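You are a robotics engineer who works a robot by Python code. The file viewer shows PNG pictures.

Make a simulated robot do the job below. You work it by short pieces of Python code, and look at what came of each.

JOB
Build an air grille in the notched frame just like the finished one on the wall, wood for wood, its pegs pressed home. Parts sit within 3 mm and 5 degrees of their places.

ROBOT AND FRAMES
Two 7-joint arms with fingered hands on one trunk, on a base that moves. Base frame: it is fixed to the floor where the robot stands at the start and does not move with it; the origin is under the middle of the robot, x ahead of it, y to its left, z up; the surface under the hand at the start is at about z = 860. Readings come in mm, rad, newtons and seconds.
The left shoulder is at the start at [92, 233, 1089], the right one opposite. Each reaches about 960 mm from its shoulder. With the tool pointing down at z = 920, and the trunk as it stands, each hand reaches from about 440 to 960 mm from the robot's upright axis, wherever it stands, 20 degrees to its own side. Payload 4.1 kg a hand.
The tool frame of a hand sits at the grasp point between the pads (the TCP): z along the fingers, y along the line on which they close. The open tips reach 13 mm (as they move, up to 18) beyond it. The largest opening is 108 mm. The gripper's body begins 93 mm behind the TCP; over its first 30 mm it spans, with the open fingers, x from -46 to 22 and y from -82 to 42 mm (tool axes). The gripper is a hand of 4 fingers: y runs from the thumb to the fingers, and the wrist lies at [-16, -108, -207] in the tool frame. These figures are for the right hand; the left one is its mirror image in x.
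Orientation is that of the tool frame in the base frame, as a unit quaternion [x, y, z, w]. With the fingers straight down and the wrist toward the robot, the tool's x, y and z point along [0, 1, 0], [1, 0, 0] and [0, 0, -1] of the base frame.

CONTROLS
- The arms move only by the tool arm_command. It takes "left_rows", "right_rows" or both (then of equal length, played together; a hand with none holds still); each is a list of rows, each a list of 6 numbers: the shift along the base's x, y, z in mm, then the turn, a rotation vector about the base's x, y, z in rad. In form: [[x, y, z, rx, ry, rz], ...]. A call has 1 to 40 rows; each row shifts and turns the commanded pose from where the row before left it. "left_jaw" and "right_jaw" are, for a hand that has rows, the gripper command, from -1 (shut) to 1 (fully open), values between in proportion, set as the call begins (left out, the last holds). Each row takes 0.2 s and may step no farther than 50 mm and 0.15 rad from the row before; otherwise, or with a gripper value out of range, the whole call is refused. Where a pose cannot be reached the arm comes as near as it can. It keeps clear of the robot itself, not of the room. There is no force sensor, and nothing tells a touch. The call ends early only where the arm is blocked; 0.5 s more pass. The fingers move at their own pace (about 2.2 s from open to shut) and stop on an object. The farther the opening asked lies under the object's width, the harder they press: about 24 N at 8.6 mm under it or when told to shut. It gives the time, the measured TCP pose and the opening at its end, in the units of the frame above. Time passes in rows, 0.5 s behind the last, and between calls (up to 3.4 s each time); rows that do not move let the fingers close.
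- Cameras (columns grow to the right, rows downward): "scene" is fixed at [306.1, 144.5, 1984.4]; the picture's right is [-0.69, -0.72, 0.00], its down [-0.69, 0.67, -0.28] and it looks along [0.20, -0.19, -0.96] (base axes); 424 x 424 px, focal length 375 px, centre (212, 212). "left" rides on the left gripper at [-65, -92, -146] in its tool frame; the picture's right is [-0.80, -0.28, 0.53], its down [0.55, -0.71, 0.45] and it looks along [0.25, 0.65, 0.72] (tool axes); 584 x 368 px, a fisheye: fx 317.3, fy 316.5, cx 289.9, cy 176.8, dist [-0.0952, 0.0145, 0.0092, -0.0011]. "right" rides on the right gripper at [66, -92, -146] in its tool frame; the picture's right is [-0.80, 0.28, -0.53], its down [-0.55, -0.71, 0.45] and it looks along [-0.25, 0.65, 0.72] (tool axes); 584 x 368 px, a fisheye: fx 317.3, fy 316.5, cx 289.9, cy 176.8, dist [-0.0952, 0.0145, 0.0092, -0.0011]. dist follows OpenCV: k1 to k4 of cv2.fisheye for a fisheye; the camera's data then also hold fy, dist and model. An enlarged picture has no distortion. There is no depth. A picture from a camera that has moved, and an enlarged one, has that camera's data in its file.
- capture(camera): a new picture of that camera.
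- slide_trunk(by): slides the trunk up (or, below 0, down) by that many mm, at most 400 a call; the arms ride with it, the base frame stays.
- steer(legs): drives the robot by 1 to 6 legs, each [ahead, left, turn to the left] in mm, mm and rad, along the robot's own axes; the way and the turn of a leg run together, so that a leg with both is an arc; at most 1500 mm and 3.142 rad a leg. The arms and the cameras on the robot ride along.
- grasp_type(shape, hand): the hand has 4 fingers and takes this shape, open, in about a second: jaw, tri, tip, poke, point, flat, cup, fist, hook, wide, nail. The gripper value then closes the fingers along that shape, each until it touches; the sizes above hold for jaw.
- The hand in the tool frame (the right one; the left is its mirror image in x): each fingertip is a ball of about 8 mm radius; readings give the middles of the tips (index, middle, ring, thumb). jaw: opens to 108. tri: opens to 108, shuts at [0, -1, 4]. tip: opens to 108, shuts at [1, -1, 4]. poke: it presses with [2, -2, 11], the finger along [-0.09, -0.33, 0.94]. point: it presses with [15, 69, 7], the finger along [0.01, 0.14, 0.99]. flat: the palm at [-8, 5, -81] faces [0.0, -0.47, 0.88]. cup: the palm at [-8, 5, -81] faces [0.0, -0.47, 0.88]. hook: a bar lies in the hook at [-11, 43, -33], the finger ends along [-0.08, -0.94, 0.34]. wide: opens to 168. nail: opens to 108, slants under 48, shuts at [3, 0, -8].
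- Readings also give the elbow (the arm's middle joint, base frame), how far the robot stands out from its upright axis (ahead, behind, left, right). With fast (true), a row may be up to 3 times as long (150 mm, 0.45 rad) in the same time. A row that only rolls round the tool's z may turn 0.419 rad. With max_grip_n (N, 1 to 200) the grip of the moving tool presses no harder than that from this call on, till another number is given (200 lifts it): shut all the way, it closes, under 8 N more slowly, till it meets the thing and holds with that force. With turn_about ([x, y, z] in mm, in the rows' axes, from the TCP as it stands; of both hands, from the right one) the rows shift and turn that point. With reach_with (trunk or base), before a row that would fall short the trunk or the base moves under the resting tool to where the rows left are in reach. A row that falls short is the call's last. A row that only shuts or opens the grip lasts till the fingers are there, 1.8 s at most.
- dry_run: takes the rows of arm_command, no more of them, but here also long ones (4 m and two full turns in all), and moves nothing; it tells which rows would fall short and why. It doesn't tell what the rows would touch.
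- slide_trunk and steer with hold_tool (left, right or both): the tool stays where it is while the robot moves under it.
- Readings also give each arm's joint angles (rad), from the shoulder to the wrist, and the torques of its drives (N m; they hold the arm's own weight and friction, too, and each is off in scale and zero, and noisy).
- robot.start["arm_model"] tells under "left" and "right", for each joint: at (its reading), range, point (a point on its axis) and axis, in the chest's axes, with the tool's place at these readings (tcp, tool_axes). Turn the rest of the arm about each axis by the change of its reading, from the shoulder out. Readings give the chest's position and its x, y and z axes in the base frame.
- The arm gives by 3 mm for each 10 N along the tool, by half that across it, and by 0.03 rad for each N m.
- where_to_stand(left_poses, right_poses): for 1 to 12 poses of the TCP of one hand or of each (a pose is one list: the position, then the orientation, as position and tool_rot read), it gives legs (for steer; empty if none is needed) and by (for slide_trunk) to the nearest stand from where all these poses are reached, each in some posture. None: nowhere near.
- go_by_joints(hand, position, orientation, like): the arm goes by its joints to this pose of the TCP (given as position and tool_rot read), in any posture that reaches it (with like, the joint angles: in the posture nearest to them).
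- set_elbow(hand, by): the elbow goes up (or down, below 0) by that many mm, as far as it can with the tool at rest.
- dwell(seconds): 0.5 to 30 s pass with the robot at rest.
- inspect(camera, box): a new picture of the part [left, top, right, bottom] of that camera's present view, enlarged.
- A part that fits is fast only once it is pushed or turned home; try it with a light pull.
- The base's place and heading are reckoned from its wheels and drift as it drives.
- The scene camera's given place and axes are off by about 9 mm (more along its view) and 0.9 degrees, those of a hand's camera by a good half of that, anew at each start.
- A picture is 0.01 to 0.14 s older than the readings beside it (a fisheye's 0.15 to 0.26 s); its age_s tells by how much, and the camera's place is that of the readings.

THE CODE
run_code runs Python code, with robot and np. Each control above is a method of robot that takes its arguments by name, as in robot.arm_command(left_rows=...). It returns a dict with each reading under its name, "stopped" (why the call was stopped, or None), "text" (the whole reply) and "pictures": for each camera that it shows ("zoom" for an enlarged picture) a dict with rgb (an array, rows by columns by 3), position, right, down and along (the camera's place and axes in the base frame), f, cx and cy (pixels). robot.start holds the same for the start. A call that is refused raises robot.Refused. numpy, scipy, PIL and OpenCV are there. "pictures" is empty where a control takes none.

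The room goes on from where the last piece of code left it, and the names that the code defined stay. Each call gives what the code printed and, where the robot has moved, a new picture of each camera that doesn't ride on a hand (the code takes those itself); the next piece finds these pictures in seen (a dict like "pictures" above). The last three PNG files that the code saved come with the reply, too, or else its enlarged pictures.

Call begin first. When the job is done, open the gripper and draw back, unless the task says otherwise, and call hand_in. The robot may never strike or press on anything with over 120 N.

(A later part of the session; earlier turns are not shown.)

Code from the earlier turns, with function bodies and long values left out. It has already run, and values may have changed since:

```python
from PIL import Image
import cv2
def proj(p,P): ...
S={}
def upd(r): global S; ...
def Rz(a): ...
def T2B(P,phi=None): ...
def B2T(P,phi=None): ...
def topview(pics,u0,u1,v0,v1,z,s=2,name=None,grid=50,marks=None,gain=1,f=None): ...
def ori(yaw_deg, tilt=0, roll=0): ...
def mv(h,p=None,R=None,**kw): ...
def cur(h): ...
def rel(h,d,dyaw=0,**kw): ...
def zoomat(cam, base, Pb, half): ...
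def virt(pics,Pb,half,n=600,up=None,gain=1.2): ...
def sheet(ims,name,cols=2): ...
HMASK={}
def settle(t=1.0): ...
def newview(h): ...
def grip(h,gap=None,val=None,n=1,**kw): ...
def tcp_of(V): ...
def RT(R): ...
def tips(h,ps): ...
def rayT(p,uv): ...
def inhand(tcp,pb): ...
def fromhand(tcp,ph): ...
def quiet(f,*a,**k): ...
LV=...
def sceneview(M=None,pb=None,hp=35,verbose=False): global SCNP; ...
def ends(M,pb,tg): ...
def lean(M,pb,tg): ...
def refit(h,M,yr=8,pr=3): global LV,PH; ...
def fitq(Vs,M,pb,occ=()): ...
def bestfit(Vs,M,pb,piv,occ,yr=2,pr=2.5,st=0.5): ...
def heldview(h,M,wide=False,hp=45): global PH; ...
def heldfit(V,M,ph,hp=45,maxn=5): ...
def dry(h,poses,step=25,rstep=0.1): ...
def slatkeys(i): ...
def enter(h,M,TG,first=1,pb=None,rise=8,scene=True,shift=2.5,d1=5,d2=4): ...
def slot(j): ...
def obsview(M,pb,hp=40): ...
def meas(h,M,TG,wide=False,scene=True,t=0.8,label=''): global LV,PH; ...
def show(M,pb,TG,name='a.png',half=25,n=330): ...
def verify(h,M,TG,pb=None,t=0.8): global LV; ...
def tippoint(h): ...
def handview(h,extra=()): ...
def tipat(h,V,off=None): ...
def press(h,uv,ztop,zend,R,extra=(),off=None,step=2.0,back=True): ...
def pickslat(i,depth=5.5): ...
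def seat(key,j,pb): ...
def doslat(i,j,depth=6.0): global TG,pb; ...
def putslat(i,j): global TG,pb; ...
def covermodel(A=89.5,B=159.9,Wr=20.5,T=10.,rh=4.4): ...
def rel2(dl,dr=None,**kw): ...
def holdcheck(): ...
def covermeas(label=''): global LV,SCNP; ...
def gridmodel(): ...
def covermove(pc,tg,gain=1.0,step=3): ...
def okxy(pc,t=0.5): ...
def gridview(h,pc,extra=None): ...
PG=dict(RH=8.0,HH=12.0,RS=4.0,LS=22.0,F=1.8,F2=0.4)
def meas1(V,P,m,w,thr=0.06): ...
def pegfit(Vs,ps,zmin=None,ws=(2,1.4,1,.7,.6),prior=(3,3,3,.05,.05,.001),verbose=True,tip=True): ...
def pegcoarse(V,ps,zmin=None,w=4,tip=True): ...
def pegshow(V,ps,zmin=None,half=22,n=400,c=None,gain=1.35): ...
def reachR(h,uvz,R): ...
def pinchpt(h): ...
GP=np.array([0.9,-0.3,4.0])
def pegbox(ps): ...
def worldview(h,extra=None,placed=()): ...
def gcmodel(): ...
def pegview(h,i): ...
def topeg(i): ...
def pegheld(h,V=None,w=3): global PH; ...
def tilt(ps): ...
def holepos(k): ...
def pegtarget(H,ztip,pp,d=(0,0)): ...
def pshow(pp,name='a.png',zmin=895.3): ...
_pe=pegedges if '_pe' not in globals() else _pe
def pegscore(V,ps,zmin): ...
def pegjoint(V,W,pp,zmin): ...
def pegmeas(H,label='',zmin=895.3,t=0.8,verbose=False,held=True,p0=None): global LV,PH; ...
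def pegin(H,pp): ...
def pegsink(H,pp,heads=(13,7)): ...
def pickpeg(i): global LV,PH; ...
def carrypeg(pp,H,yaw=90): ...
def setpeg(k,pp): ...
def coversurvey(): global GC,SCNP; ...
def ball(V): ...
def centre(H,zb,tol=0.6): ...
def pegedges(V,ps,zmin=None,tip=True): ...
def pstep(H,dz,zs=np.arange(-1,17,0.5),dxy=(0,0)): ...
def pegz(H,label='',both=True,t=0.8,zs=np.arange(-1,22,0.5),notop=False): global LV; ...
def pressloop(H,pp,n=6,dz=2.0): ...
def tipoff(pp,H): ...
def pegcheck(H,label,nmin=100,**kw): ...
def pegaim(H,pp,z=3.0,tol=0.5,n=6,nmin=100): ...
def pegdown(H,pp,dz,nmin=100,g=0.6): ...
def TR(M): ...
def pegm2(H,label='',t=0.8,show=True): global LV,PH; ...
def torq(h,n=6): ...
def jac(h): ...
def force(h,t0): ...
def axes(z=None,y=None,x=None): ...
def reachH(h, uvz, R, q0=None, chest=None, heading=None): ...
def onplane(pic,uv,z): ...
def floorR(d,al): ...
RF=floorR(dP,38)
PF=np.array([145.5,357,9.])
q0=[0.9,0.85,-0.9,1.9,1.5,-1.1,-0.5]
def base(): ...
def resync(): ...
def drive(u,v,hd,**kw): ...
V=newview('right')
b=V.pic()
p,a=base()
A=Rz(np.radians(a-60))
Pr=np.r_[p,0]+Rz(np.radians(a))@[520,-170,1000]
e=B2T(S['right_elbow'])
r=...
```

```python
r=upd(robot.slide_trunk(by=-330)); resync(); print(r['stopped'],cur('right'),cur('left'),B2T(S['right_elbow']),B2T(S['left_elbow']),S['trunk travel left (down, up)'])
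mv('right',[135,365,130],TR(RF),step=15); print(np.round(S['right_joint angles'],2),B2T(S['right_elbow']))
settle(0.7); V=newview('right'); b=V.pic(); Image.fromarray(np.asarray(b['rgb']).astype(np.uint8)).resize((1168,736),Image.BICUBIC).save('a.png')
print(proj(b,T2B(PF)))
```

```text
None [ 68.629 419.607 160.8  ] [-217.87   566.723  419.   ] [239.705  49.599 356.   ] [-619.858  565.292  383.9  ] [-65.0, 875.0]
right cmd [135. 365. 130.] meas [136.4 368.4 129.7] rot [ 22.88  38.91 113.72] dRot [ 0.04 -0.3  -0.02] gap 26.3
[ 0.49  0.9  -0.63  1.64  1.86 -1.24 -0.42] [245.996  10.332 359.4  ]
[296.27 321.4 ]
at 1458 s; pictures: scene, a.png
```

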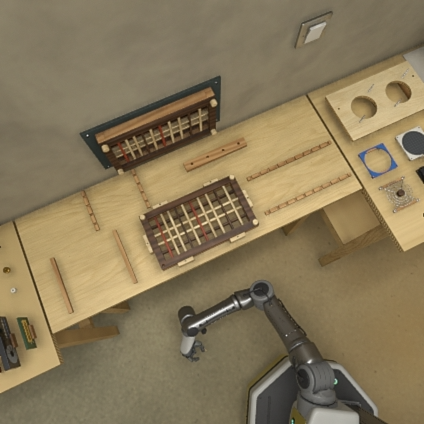

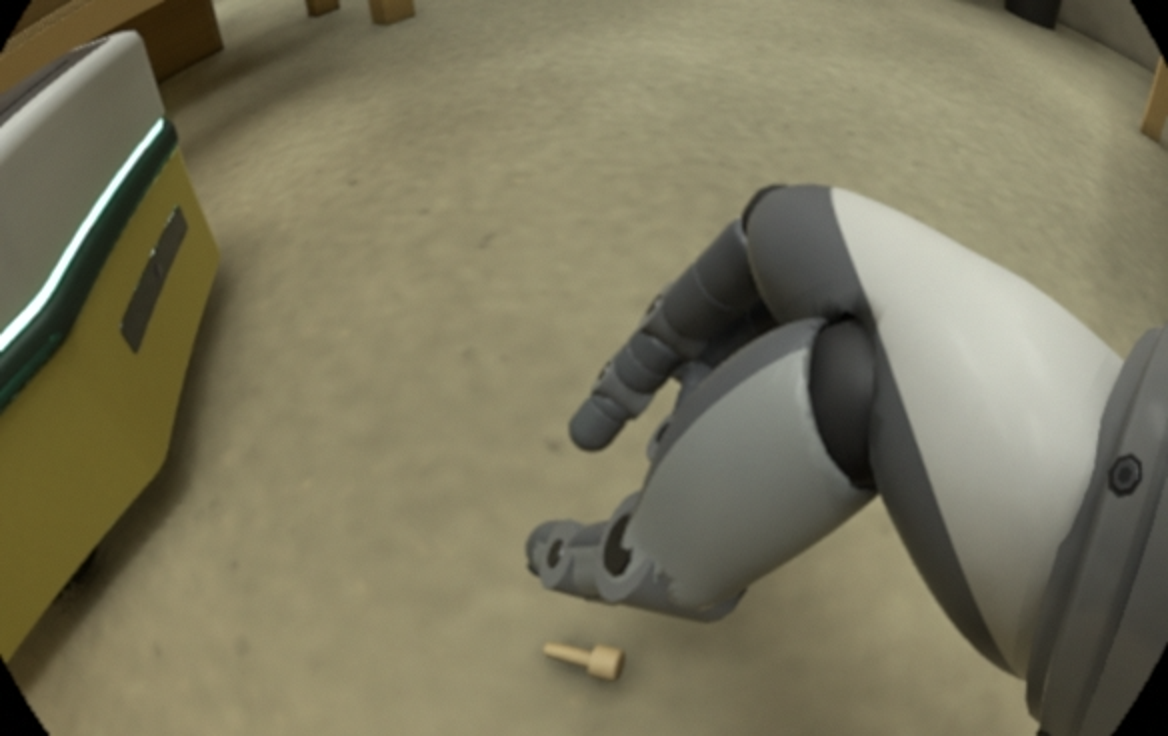

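```python
hd=base()[1]
for P_,yw in (([-88,458,110],-5),([-60,500,110],-15),([-24,547,100],-30)):
    r=reachH('left',P_,ori(yw,-22),heading=hd); print(P_,yw,np.round(r[0],2),r[1:])
mv('left',[-60,500,110],ori(-15,-22),step=20,rstep=0.08); print(np.round(S['left_joint angles'],2),B2T(S['left_elbow']))
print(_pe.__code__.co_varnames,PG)
s=open('lib22.py').read(); print(s[:2600])
settle(0.7); V=newview('right'); W=newview('left')
for X in (V,W): HMASK.pop(X.cam,None); X.add(zoomat(X.cam,X.pic(),T2B([140,353,6]),35))
sheet([virt(X.allpics(),T2B([140,353,6]),40,500,None,1.2)['rgb'] for X in(V,W)],'a.png',2)
```

```text
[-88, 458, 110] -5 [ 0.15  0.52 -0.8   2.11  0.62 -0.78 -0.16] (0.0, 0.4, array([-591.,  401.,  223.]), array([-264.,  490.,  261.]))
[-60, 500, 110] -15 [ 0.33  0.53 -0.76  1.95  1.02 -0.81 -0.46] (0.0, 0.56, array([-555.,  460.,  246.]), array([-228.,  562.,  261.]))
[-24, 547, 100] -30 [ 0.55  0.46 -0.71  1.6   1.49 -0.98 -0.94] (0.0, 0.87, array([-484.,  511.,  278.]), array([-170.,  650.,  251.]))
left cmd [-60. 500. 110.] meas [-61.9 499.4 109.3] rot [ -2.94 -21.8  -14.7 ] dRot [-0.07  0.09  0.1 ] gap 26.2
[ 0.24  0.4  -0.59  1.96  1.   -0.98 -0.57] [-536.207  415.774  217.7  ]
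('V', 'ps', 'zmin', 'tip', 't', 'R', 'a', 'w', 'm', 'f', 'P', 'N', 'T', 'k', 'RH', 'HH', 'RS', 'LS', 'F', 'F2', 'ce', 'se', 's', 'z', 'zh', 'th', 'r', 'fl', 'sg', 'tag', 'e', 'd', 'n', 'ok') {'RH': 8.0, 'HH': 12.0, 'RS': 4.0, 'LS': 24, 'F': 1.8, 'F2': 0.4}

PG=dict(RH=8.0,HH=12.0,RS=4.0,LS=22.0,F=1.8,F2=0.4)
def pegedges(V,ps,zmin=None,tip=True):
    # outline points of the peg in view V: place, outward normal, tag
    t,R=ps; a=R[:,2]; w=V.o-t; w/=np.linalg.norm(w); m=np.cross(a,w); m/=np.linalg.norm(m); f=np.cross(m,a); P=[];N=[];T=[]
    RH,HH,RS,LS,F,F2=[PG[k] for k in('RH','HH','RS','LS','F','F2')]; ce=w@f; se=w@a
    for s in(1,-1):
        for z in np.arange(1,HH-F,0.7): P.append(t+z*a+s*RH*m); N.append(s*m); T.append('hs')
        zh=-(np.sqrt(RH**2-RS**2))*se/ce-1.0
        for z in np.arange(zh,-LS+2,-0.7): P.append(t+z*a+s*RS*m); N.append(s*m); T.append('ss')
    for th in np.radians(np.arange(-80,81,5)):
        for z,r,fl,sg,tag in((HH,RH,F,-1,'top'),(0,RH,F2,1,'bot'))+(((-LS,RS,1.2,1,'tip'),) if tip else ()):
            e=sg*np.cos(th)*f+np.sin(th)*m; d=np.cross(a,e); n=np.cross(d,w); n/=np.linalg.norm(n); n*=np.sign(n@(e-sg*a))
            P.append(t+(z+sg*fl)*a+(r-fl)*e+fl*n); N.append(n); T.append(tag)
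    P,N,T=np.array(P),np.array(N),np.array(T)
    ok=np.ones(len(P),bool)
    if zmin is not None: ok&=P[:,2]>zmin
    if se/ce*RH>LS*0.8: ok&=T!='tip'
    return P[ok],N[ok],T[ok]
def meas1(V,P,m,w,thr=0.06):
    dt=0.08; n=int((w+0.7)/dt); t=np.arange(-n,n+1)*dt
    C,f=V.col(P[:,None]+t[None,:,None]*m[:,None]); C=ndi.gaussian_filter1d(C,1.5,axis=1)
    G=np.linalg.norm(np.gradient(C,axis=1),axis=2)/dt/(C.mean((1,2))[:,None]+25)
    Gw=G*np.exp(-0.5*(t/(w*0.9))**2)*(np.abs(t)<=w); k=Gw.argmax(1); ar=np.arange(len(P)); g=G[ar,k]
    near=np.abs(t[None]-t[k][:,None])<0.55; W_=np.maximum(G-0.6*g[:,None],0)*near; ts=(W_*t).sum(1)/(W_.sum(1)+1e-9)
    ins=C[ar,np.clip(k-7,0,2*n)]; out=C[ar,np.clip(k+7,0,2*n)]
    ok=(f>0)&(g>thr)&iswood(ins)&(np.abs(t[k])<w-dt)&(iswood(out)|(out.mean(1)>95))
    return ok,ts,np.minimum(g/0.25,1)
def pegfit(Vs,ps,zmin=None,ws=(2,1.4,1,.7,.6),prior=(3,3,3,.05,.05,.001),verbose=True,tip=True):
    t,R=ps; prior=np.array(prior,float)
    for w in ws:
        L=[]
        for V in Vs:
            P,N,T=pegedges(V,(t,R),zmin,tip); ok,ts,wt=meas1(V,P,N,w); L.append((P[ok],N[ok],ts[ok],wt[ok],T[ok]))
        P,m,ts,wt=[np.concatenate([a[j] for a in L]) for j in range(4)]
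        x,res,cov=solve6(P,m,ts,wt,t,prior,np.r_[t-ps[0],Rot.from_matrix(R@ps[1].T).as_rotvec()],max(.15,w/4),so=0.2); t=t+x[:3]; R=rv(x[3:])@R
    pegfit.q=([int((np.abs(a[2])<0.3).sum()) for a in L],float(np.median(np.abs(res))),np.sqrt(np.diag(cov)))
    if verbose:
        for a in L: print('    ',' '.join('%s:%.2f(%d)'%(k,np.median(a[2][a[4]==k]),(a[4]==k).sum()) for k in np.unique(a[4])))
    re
at 1463 s; pictures: scene, a.png
```

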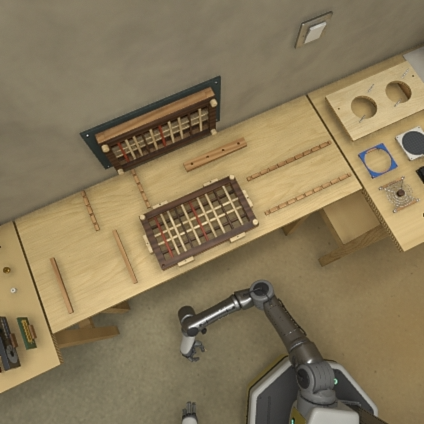

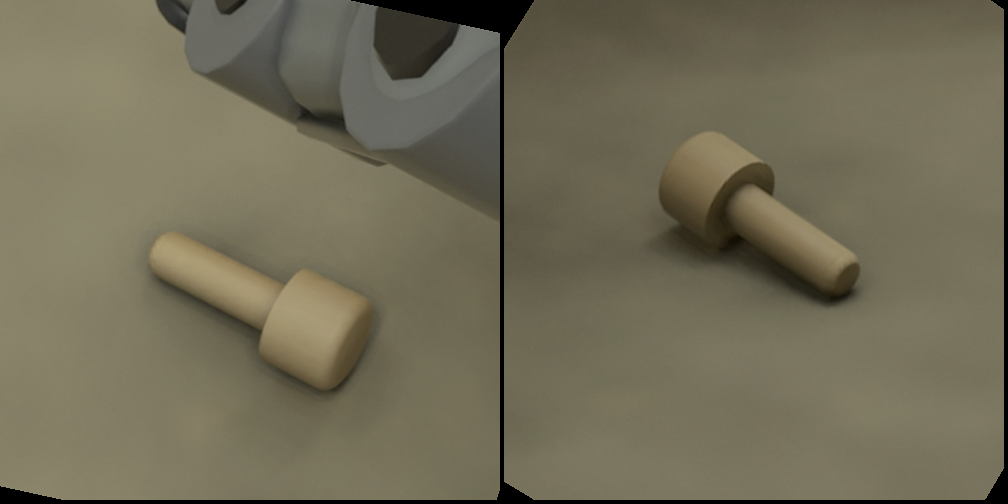

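```python
vs=[virt(X.allpics(),T2B([140,353,6]),40,500,None,1.2) for X in(V,W)]
def tri2(a,b):
    (o1,d1),(o2,d2)=a,b; A_=np.c_[d1,-d2]; s=np.linalg.lstsq(A_,o2-o1,rcond=None)[0]; p1,p2=o1+s[0]*d1,o2+s[1]*d2; return (p1+p2)/2,np.linalg.norm(p1-p2),p1,p2
tp,e1,tp1,tp2=tri2(rayT(vs[0],np.array([158.,250])),rayT(vs[1],np.array([344.,278]))); hu,e2,hu1,hu2=tri2(rayT(vs[0],np.array([288.,313])),rayT(vs[1],np.array([237.,203])))
print(tp,e1,hu,e2,np.linalg.norm(hu-tp))
def axR(a):
    a=a/np.linalg.norm(a); x=np.cross([0,0,1.],a); x/=np.linalg.norm(x); return np.c_[x,np.cross(a,x),a]
W.o=W.o+(hu1-hu2+tp1-tp2)/2
p0=(hu1,axR(hu-tp))
def fitw(Vs,p0,pr=(2,2,2,.1,.1,.1),ws=(2,1.4,1,.7,.6)):
    p=pegfit(Vs,p0,ws=ws,prior=pr,verbose=False); a=p[1][:,2]
    print('peg',np.round(p[0],1),'az %.1f el %.1f'%(np.degrees(np.arctan2(-a[1],-a[0])),np.degrees(np.arcsin(a[2]))),pegfit.q[0],'%.2f'%pegfit.q[1]); return p
pf=fitw([V,W],p0); pa=fitw([V],pf); pb=fitw([W],pf)
sheet([pegshow(X,pf,None,30,500) for X in(V,W)],'a.png',2)
```

```text
[131.147 340.614   3.242] 0.8679103495227298 [152.376 351.504   7.931] 1.1808009478866843 24.315575698523414
peg [152.9 352.    7.5] az -153.6 el 9.9 [107, 139] 0.14
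peg [152.4 351.7   7.5] az -153.8 el 11.7 [164] 0.09
peg [153.1 352.3   7.7] az -152.2 el 11.2 [143] 0.06
at 1463 s; pictures: a.png
```

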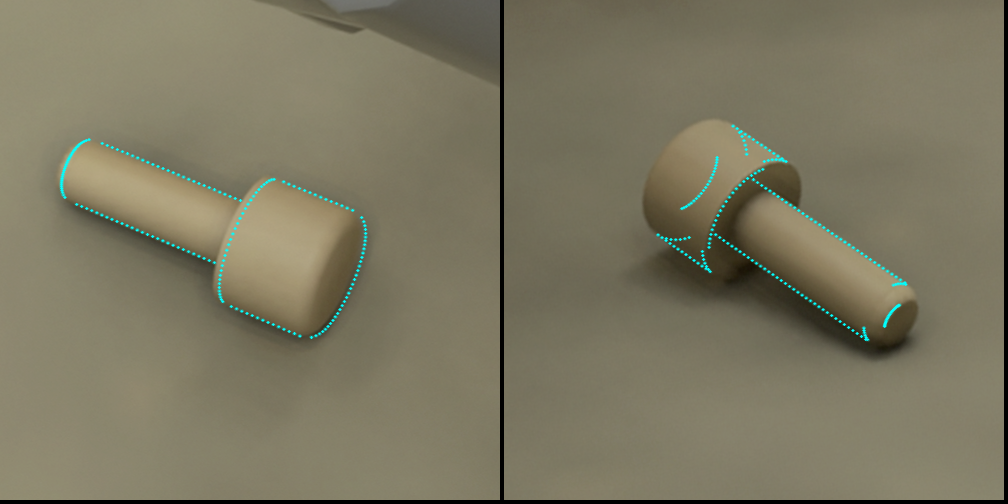

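```python
src='''
def _pe(V,ps,zmin=None,tip=True):
    t,R=ps; a=R[:,2]; w=V.o-t; w/=np.linalg.norm(w); m=np.cross(a,w); m/=np.linalg.norm(m); f=np.cross(m,a); P=[];N=[];T=[]
    RH,HH,RS,LS,F,F2=[PG[k] for k in('RH','HH','RS','LS','F','F2')]; ce=w@f; se=w@a; up=1 if se>=0 else -1
    for s in(1,-1):
        for z in np.arange(1,HH-F,0.7): P.append(t+z*a+s*RH*m); N.append(s*m); T.append('hs')
        zh=-(np.sqrt(RH**2-RS**2))*abs(se)/ce-1.0
        for z in np.arange(zh,-LS+2,-0.7): P.append(t+z*a+s*RS*m); N.append(s*m); T.append('ss')
    for th in np.radians(np.arange(-80,81,5)):
        for z,r,fl,sg,tag in((HH,RH,F,-1,'top'),(0,RH,F2,1,'bot'))+(((-LS,RS,1.2,1,'tip'),) if tip else ()):
            if tag=='bot' and up<0 and abs(np.sin(th))*RH<RS+0.5: continue
            e=up*sg*np.cos(th)*f+np.sin(th)*m; d=np.cross(a,e); n=np.cross(d,w); n/=np.linalg.norm(n); n*=np.sign(n@(e-sg*a))
            P.append(t+(z+sg*fl)*a+(r-fl)*e+fl*n); N.append(n); T.append(tag)
    P,N,T=np.array(P),np.array(N),np.array(T); ok=np.ones(len(P),bool)
    if zmin is not None: ok&=P[:,2]>zmin
    if se/ce*RH>LS*0.8: ok&=T!='tip'
    return P[ok],N[ok],T[ok]
def floorview(h,p0,w=3,half=30):
    V=newview(h); HMASK.pop(h,None); V.add(zoomat(h,V.pic(),T2B(p0[0]-p0[1][:,2]*5),half))
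    p=(p0[0]+pegcoarse(V,p0,w=w),p0[1]); r=p[0]-V.o; p=(V.o+r*(p0[0][2]-V.o[2])/r[2],p[1])
    return V,fitw([V],p,pr=(1.5,1.5,.3,.02,.02,.02),ws=(1.4,1,.7,.6))
'''
open('lib36.py','w').write(src); exec(src)
a=np.array([np.cos(np.radians(27))*np.cos(np.radians(10)),np.sin(np.radians(27))*np.cos(np.radians(10)),np.sin(np.radians(10))]); p0=(hu1,axR(a))
p0=(p0[0]+pegcoarse(V,p0,w=2),p0[1]); pa=fitw([V],p0,pr=(1.5,1.5,.3,.02,.02,.02)); pb=fitw([W],p0,pr=(1.5,1.5,.3,.02,.02,.02)); pf=fitw([V,W],pa,pr=(1.5,1.5,1,.03,.03,.03))
sheet([pegshow(V,pa,None,30,450),pegshow(W,pb,None,30,450)],'b.png',2)
RF=floorR(-pf[1][:,2],38); G=pf[0]+6*pf[1][:,2]-RF@GP; print('TCP goal',G)
mv('right',G+[0,0,60],TR(RF),step=12); mv('right',G+[0,0,22],step=8); settle(0.8)
V,pa=floorview('right',pf); W,pb=floorview('left',pf)
t,R=tcp_of(V); print('pinch off',np.round(t+R@GP-pa[0]-6*pa[1][:,2],1))
sheet([pegshow(V,pa,None,40,500),pegshow(W,pb,None,40,500)],'a.png',2)
```

```text
peg [152.5 351.7   7.9] az -153.7 el 11.6 [163] 0.10
peg [152.1 352.2   7.8] az -153.4 el 10.3 [127] 0.06
peg [152.5 351.9   7.5] az -153.3 el 10.7 [150, 121] 0.16
TCP goal [160.449 356.236  11.193]
right cmd [160.4 356.2  71.2] meas [159.  358.   68.8] rot [ 23.61  38.48 112.07] dRot [ 0.07 -0.05  0.29] gap 26.3
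right cmd [160.4 356.2  33.2] meas [160.3 358.4  33.6] rot [ 23.61  38.48 112.07] dRot [ 0.07 -0.05  0.29] gap 26.3
peg [151.5 351.8   7.5] az -153.2 el 10.5 [128] 0.04
peg [152.4 351.1   7.5] az -153.2 el 10.6 [134] 0.06
pinch off [ 1.3  1.9 22.4]
at 1467 s; pictures: scene, b.png, a.png
```

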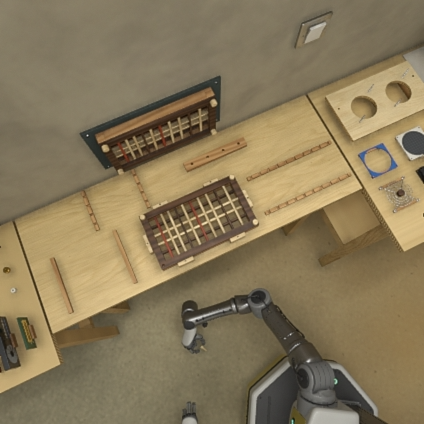

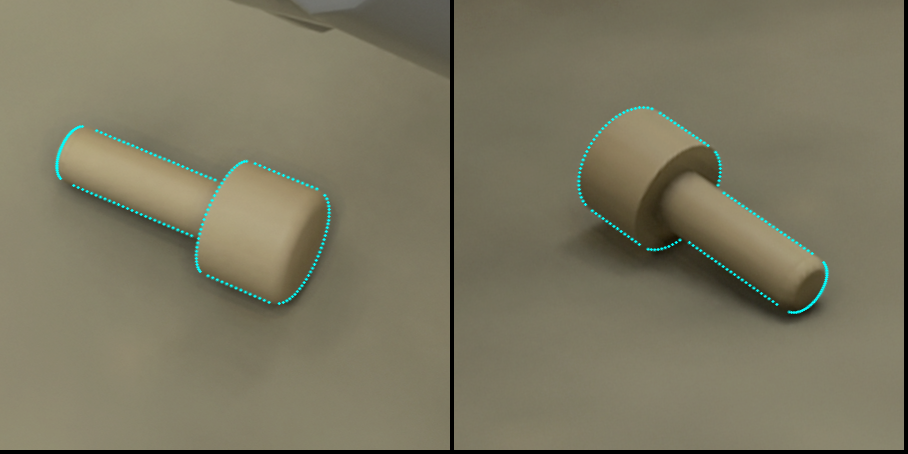

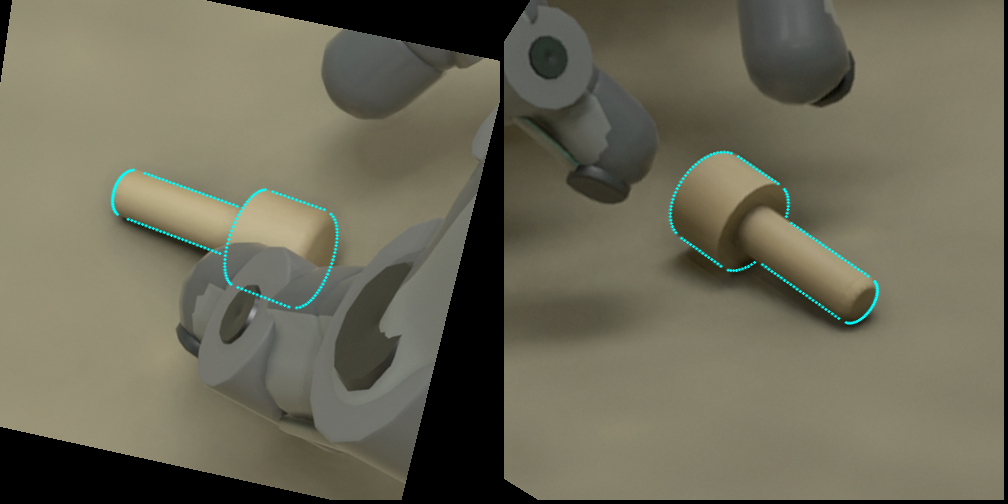

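```python
def floorcheck():
    global V,W,pa,pb,off
    settle(0.8); V,pa=floorview('right',pa); W,pb=floorview('left',pb)
    t,R=tcp_of(V); off=t+R@GP-pa[0]-6*pa[1][:,2]; T_=tips('right',(t,R))
    print('pinch off',np.round(off,1),'peg in tool',np.round(R.T@pa[1][:,2],2),'ball z',np.round(T_[[0,3],2],1),'meas-cmd',np.round(t-cur('right'),1),S['right_finger_gap'])
    ims=[]
    for X,p in((V,pa),(W,pb)):
        v=virt(X.allpics(),T2B(p[0]+[0,0,2]),40,600,None,1.35); im=v['rgb'].copy()
        for u in proj(v,T2B(pegedges(X,p)[0])): cv2.circle(im,(int(u[0]*16),int(u[1]*16)),14,(0,255,255),-1,cv2.LINE_AA,4)
        for P_ in T_[[0,3]]+p[0]-pa[0]:
            u=proj(v,T2B(P_)); cv2.circle(im,(int(u[0]),int(u[1])),int(8*v['f']/np.linalg.norm(P_-X.o)),(255,0,255),1,cv2.LINE_AA)
        ims.append(im)
    sheet(ims,'a.png',2)
quiet(rel,'right',(-1.3,-1.9,-4),step=3,pad=0); quiet(rel,'right',(0,0,-14),step=3,pad=1); floorcheck()
```

```text
peg [151.8 351.8   7.5] az -153.8 el 10.9 [177] 0.06
peg [152.3 351.1   7.5] az -153.4 el 10.3 [141] 0.06
pinch off [0.9 0.2 3. ] peg in tool [-0.66 -0.01 -0.75] ball z [10.8 10.3] meas-cmd [ 1.5  2.  -1. ] 26.4
at 1470 s; pictures: scene, a.png
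```

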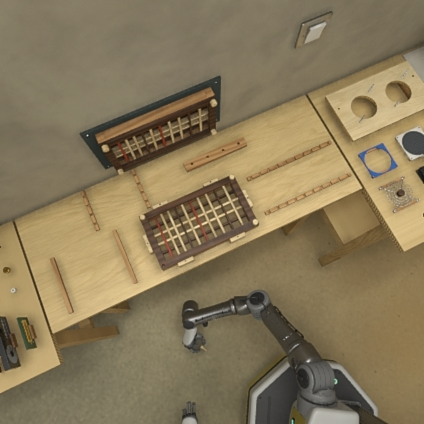

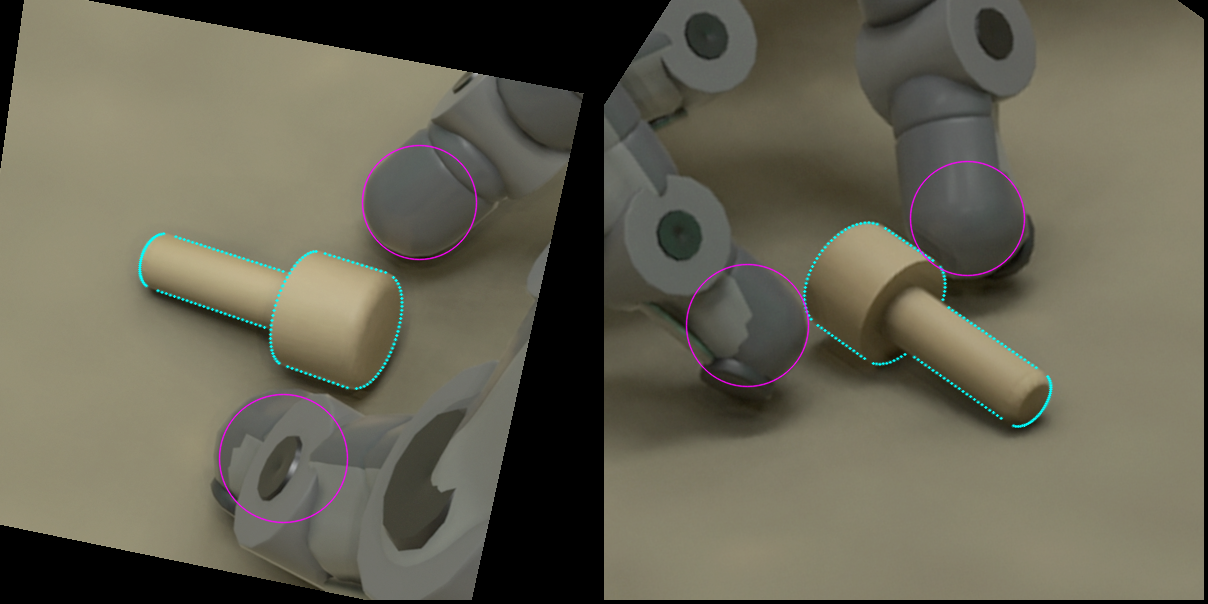

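```python
quiet(rel,'right',(-0.9,-0.2,-2.0),step=1,pad=1); floorcheck()
if np.abs(off[:2]).max()<1.3 and off[2]<1.8:
    PH=inhand(tcp_of(V),pa)
    grip('right',val=-1,n=3,max_grip_n=7); floorcheck()
```

```text
peg [151.9 351.8   7.5] az -153.7 el 10.9 [178] 0.08
peg [152.4 351.1   7.5] az -153.3 el 10.4 [138] 0.06
pinch off [1.2 0.5 4. ] peg in tool [-0.66 -0.01 -0.75] ball z [11.7 11.5] meas-cmd [2.8 2.6 2.1] 27.0
at 1471 s; pictures: scene, a.png
```

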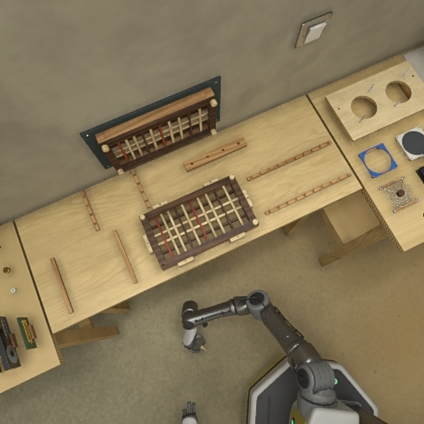

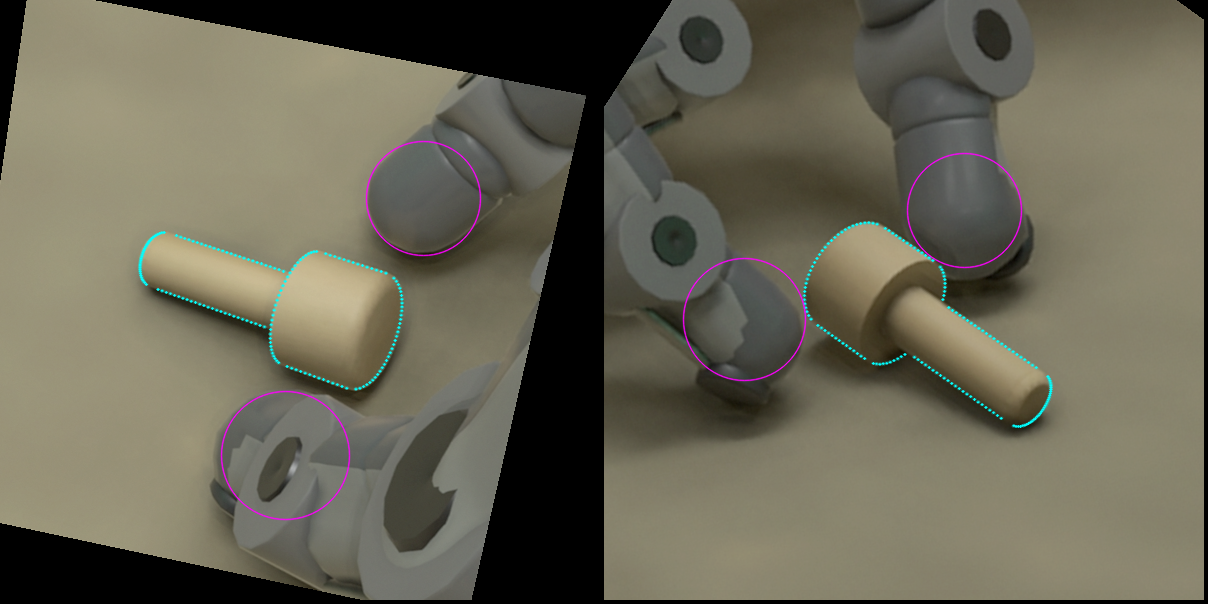

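```python
d=-pa[1][:,2]*[1,1,0]; d/=np.linalg.norm(d)
quiet(rel,'right',(0,0,4),step=1.5,pad=1); quiet(rel,'right',d*1.8,step=1,pad=1); quiet(rel,'right',(0,0,-3.3),step=1,pad=1); floorcheck(); print(S['right_fingertips'])
```

```text
peg [153.2 351.9   7.5] az -153.9 el 10.8 [177] 0.07
peg [152.5 351.1   7.5] az -153.4 el 10.5 [137] 0.07
pinch off [-2.2 -0.3  2.8] peg in tool [-0.66 -0.01 -0.75] ball z [10.5 10.9] meas-cmd [2.4 2.6 0.1] 27.5
[[-0.4, 21.1, 4.0], [-9.1, -3.8, -51.1], [-26.5, -7.5, -60.1], [-1.0, -20.7, 3.2]]
at 1475 s; pictures: scene, a.png
```

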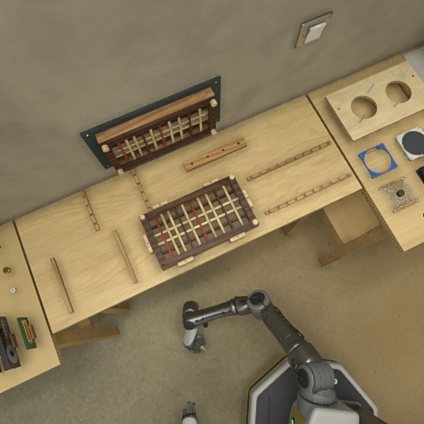

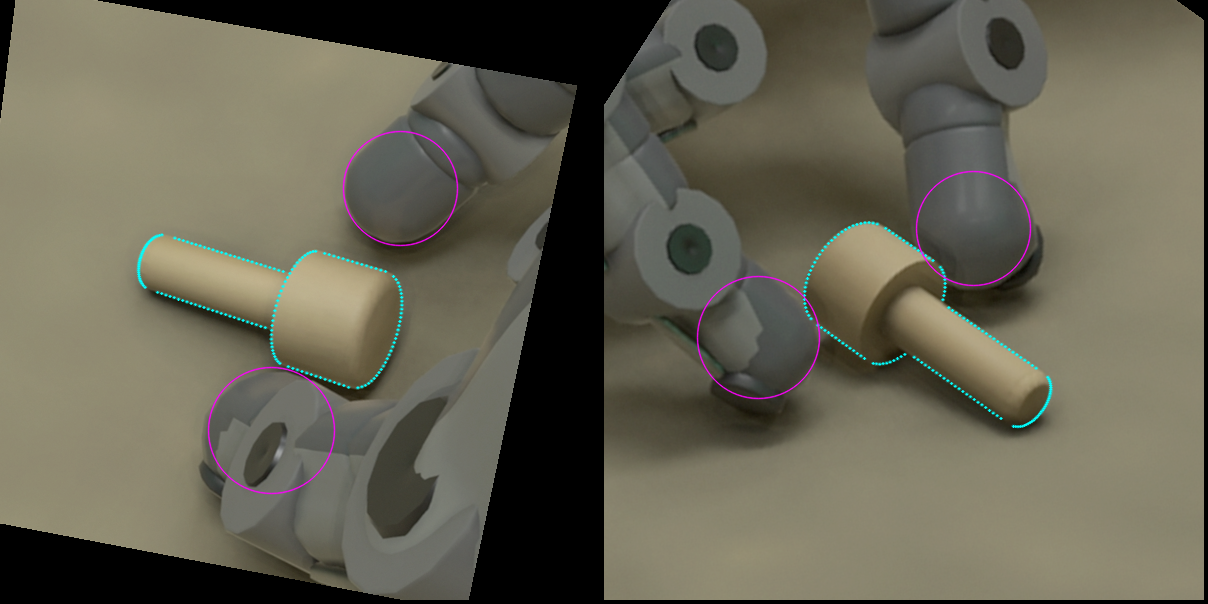

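```python
quiet(rel,'right',-d*0.9,step=0.9,pad=1); floorcheck()
PH=inhand(tcp_of(V),pa); al=off@pa[1][:,2]; print('along',al)
if abs(al)<1.8:
    grip('right',val=-1,n=3,max_grip_n=7); floorcheck()
```

```text
peg [153.4 351.7   7.5] az -153.9 el 11.0 [167] 0.04
peg [152.3 351.1   7.5] az -153.5 el 10.3 [135] 0.06
pinch off [-2.3  0.2  2.8] peg in tool [-0.66 -0.01 -0.76] ball z [10.6 11.2] meas-cmd [1.6 2.5 0.2] 27.4
along -1.3772603417137474
right gap 6.5 [[2.1, 7.9, 4.8], [-9.5, -3.6, -59.7], [-26.8, -7.3, -67.7], [-1.1, -19.7, 3.5]]
peg [154.6 346.3   7.5] az -151.9 el 9.2 [120] 0.06
peg [152.3 354.    7.4] az -153.4 el 6.6 [83] 0.14
pinch off [-2.   3.2  4.2] peg in tool [-0.68  0.02 -0.73] ball z [12.6 11.9] meas-cmd [3.1 0.2 1.3] 6.5
at 1480 s; pictures: scene, a.png
```

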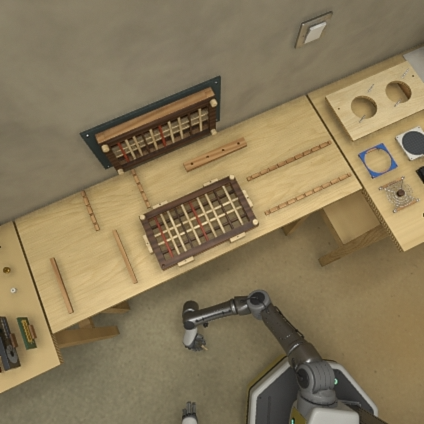

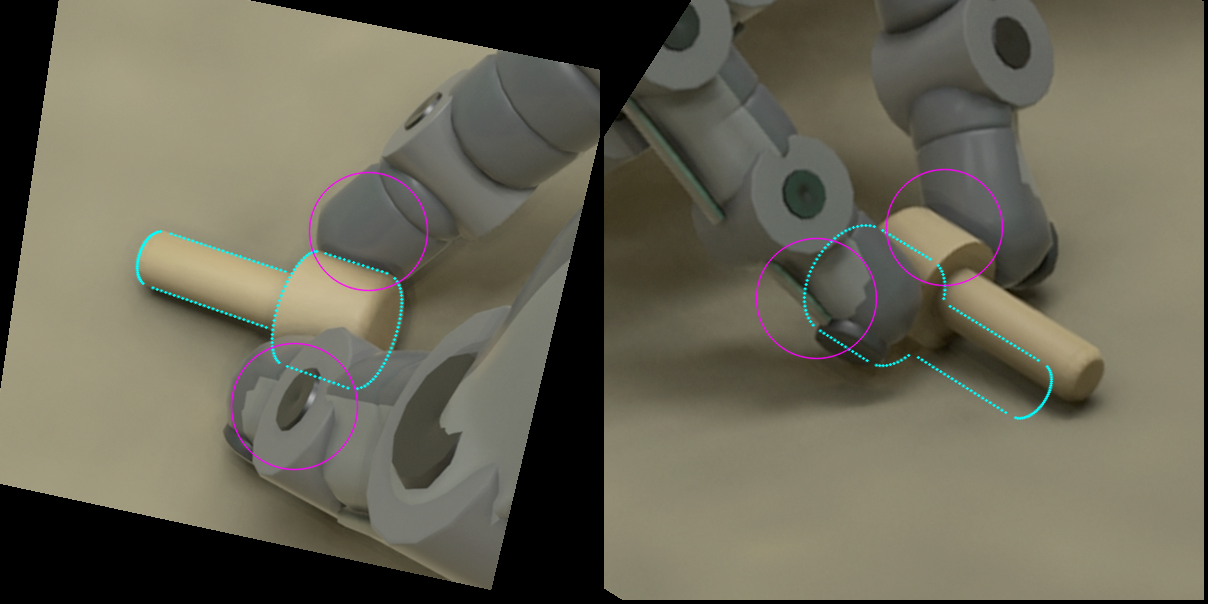

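```python
pb=(pa[0]+[-1,-0.6,0],pa[1]); W,pb=floorview('left',pb)
t,R=tcp_of(V); print('balls in peg frame',np.round((tips('right',(t,R))[[0,3]]-pa[0])@axR(pa[1][:,2]),1))
PH=inhand((t,R),pa); print(PH[0])
quiet(rel,'right',(0,0,6),step=1.5,pad=0); quiet(rel,'right',(0,0,8),step=2.5,pad=1); settle(1.2); print(S['right_finger_gap'],S['right_fingertips'])
V=newview('right'); W=newview('left'); tcp=tcp_of(V); c=fromhand(tcp,PH)[0]
for X in (V,W): HMASK.pop(X.cam,None); X.add(zoomat(X.cam,X.pic(),T2B(c),38))
vs=[virt(X.allpics(),T2B(c),40,600,None,1.3) for X in(V,W)]; sheet([v['rgb'] for v in vs],'a.png',2)
```

```text
peg [154.9 345.9   7.5] az -151.6 el 8.6 [103] 0.07
balls in peg frame [[ 12.    4.4   5.1]
 [-15.7   3.2   7.8]]
[ 2.155 -4.121 11.495]
4.7 [[1.1, 9.4, 4.9], [-9.5, -4.4, -59.3], [-27.3, -6.1, -66.4], [-0.6, -16.7, 3.4]]
at 1483 s; pictures: scene, a.png
```

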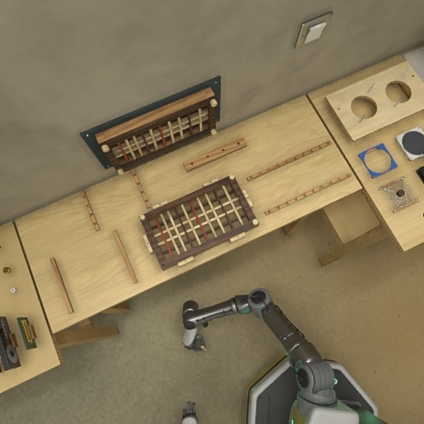

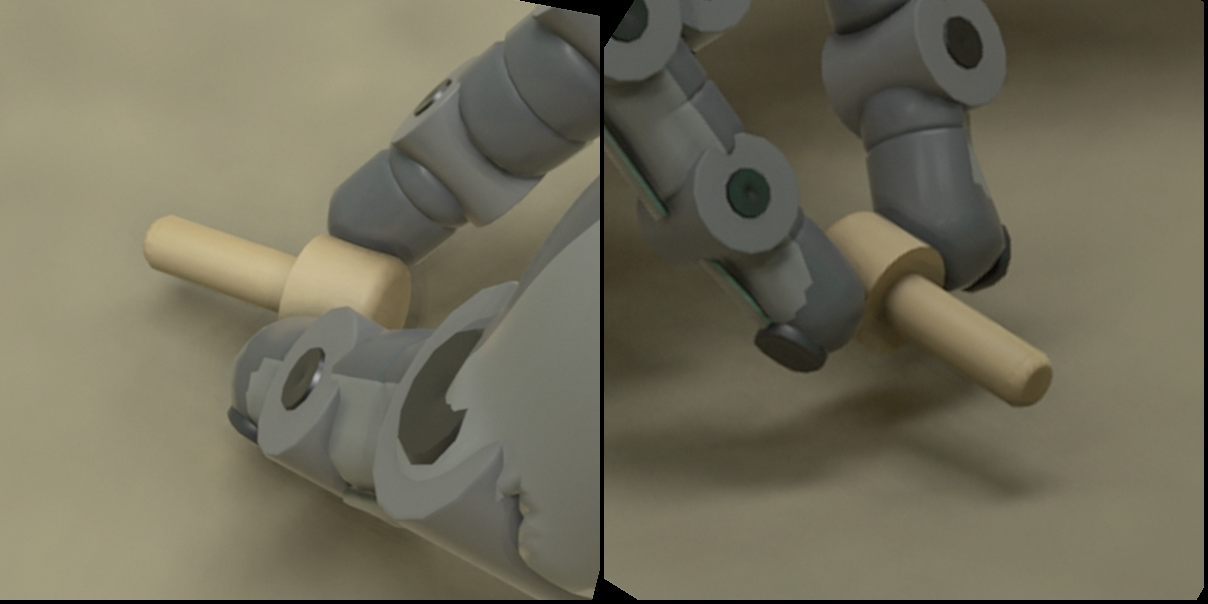

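```python
def heldfit(p0=None,show=True,t=0):
    global PH,LV
    if t: settle(t)
    V=newview('right'); W=newview('left'); tcp=tcp_of(V); p0=p0 or fromhand(tcp,PH)
    for X in (V,W): HMASK.pop(X.cam,None); X.add(zoomat(X.cam,X.pic(),T2B(p0[0]-p0[1][:,2]*4),32))
    pa=(p0[0]+pegcoarse(V,p0,w=3),p0[1]); pa=pegfit([V],pa,prior=(1,1,1,.06,.06,.06),verbose=False); qa=pegfit.q
    pb=(pa[0]+pegcoarse(W,pa,w=4),pa[1]); pb=pegfit([W],pb,prior=(1,1,1,.06,.06,.06),verbose=False); qb=pegfit.q
    _,e,p1,p2=tri2((V.o,(pa[0]-V.o)/np.linalg.norm(pa[0]-V.o)),(W.o,(pb[0]-W.o)/np.linalg.norm(pb[0]-W.o))); W.o=W.o+p1-p2
    pp=pegfit([V,W],(p1,pa[1]),prior=(1,1,1,.06,.06,.06),verbose=False); q=pegfit.q; PH=inhand(tcp,pp); LV=[V,W]
    a=PH[1][:,2]; F_=np.c_[[0,1.,0]-a*a[1],np.cross(a,[0,1.,0]),a]
    print('inhand',np.round(PH[0],1),'axis',np.round(a,3),'gap of rays %.1f'%e,q[0],'%.2f'%q[1],'balls (across,side,along)',np.round((np.array(S['right_fingertips'])[[0,3]]-PH[0])@F_,1).tolist())
    if show: sheet([pegshow(X,pp,None,32,500) for X in LV],'a.png',2)
    return pp
pp=heldfit(); pp=heldfit(t=3); pp=heldfit(t=4)
```

```text
inhand [ 2.1 -2.8 10.9] axis [-0.676  0.001 -0.737] gap of rays 1.2 [129, 98] 0.07 balls (across,side,along) [[12.2, 3.3, 5.1], [-13.9, 3.0, 7.3]]
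inhand [ 2.1 -3.5 10.6] axis [-0.676 -0.006 -0.736] gap of rays 1.1 [132, 95] 0.07 balls (across,side,along) [[12.1, 3.4, 4.3], [-14.4, 2.4, 7.2]]
inhand [ 2.  -3.2 10.8] axis [-0.675 -0.01  -0.738] gap of rays 1.3 [131, 90] 0.08 balls (across,side,along) [[11.9, 3.6, 4.4], [-14.6, 2.5, 7.4]]
at 1490 s; pictures: scene, a.png
```

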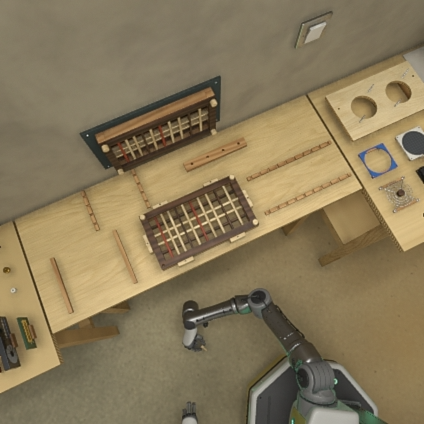

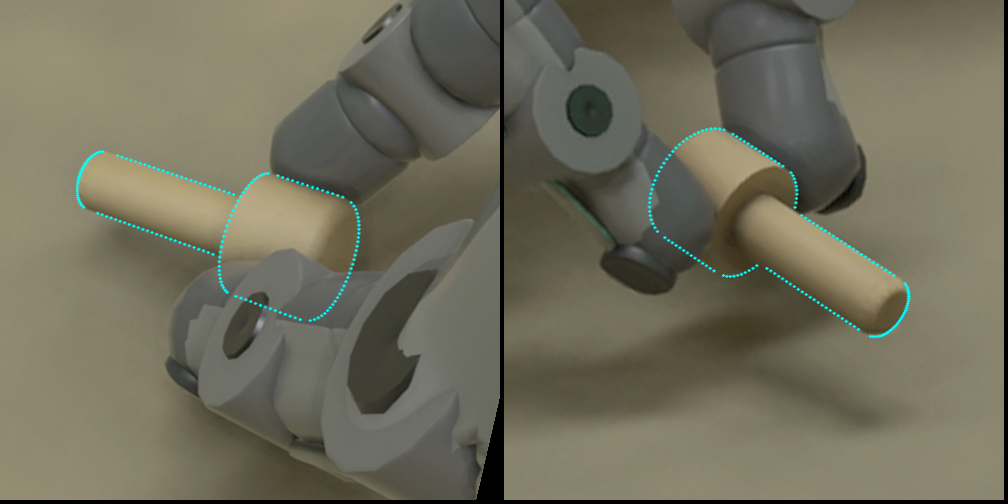

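```python
quiet(rel,'right',(0,0,50),step=8,pad=0); quiet(mv,'right',[70,420,160],step=12); print(S['right_fingertips'],B2T(S['right_elbow']))
quiet(mv,'left',[-218,567,419],ori(-22,-15),step=25,rstep=0.08); print(B2T(S['left_elbow']),S['stands out'])
e=B2T(S['right_elbow']); assert e[0]<265
r=upd(robot.slide_trunk(by=330)); resync(); print(r['stopped'],cur('right'),B2T(S['right_elbow']),S['right_fingertips'])
r=upd(robot.slide_trunk(by=330)); resync(); print(r['stopped'],cur('right'),B2T(S['right_elbow']),S['right_fingertips'],S['chest position'])
V,pp,q=pegheld('right'); print(np.round(PH[0],1),np.round(PH[1][:,2],3),q[:2]); sheet([pegshow(V,pp,None,32,500)],'a.png',1)
RI=TR(Rz(0)@RT(ori(90,0,-42.5))); print(RT(RI)@PH[1][:,2])
Hn=holepos('F_nl')
for bu,bv in((-64,109),(-110,130),(-150,150),(-110,200)):
    for yw in (90,105):
        r=reachH('right',Hn+[0,0,25],ori(yw,0,-42.5),q0,[bu+7,bv,1220],0); print(bu,bv,yw,np.round(r[0],2),r[1:])
```

```text
[[1.6, 8.6, 5.0], [-9.5, -3.5, -58.5], [-27.1, -5.1, -65.7], [-1.0, -17.9, 3.7]] [239.844  42.675 349.1  ]
[-619.062  564.507  383.6  ] [630.0, 289.0, 602.0, 572.0]
None [ 68.813 420.62  486.9  ] [243.969  45.452 683.3  ] [[1.6, 8.6, 5.0], [-9.5, -3.5, -58.5], [-27.1, -5.1, -65.7], [-1.0, -17.9, 3.7]]
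None [ 70.583 420.695 816.5  ] [ 242.634   41.617 1010.1  ] [[1.6, 8.6, 5.0], [-9.5, -3.5, -58.5], [-27.1, -5.1, -65.7], [-1.0, -17.9, 3.7]] [-284.2, 164.8, 1217.3]
[ 1.9 -3.4 10.8] [-0.669  0.003 -0.743] ([129], 0.04581874082638752)
[-0.008  0.003  1.   ]
-64 109 90 [ 1.    0.22 -1.41  1.97  0.16 -1.21  0.18] (0.0, 0.55, array([ 351., -128., 1023.]), array([ 318.,  204., 1084.]))
-64 109 105 [ 0.95  0.29 -1.33  1.99  0.34 -1.   -0.15] (0.0, 0.52, array([ 344., -158., 1015.]), array([ 351.,  175., 1083.]))
-110 130 90 [ 0.98  0.28 -1.34  1.92  0.22 -1.11  0.08] (0.0, 0.6, array([ 304., -130., 1024.]), array([ 318.,  204., 1084.]))
-110 130 105 [ 0.95  0.34 -1.25  1.94  0.44 -0.93 -0.28] (0.0, 0.58, array([ 298., -156., 1020.]), array([ 351.,  175., 1083.]))
-150 150 90 [ 0.97  0.32 -1.27  1.86  0.28 -1.04 -0.02] (0.0, 0.65, array([ 264., -126., 1026.]), array([ 318.,  204., 1084.]))
-150 150 105 [ 0.95  0.38 -1.19  1.88  0.55 -0.87 -0.39] (0.0, 0.64, array([ 260., -149., 1026.]), array([ 351.,  175., 1083.]))
-110 200 90 [ 0.87  0.43 -1.26  2.07  0.23 -1.12 -0.02] (0.0, 0.45, array([ 281., -125., 1007.]), array([ 318.,  204., 1084.]))
-110 200 105 [ 0.86  0.49 -1.19  2.08  0.49 -0.93 -0.37] (0.0, 0.44, array([ 276., -150., 1012.]), array([ 351.,  175., 1083.]))
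at 1508 s; pictures: scene, a.png
```

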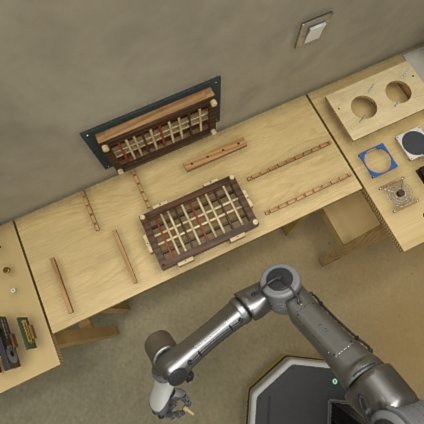

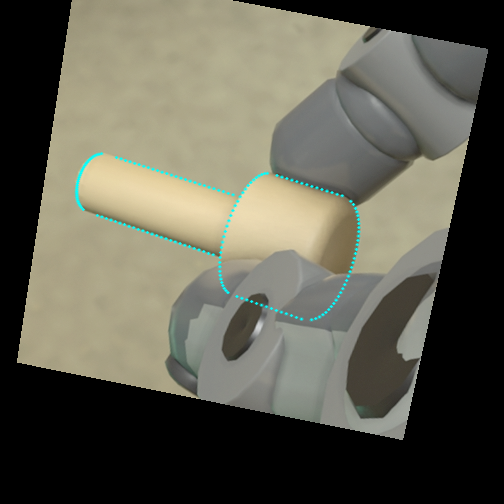

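```python
p,a=base()
Pr=np.r_[p,0]+Rz(np.radians(a))@[540,-100,1030]; r=reachH('right',Pr,ori(a+80,0,0),heading=a); print(np.round(r[0],2),r[1:])
quiet(mv,'right',[70,420,1000],step=15,pad=0)
mv('right',Pr,ori(a+80,0,0),step=15,rstep=0.06); print(np.round(S['right_joint angles'],2),B2T(S['right_elbow']),S['stands out'],S['right_fingertips'][0])
drive(p[0],p[1],0)
print(cur('right'),cur('left'),B2T(S['right_elbow']),B2T(S['left_elbow']),S['right_fingertips'])
```

```text
[ 1.11  1.05 -0.94  2.18  1.6  -1.07 -0.09] (0.0, 0.33, array([ 293.,  109., 1194.]), array([ 135.,  412., 1237.]))
right cmd [  43.1  471.4 1030. ] meas [  41.9  473.4 1030.4] rot [  0.07  -0.41 138.6 ] dRot [ 0.32 -0.06  0.09] gap 5.7
[ 0.95  0.91 -0.69  2.18  1.51 -1.3  -0.08] [ 280.47   118.514 1125.1  ] [596.0, 289.0, 602.0, 561.0] [1.6, 8.6, 5.0]
stopped None base (array([-324.553,   64.651]), 0.06535055581365679) [596.0, 289.0, 602.0, 561.0]
[ 219.482  -32.182 1030.8  ] [ 162.771  236.793 1078.3  ] [  45.919 -420.962 1125.5  ] [ -53.657  577.733 1037.9  ] [[1.6, 8.6, 5.0], [-9.5, -3.5, -58.5], [-27.1, -5.1, -65.7], [-1.0, -17.9, 3.7]]
at 1518 s; pictures: scene
```

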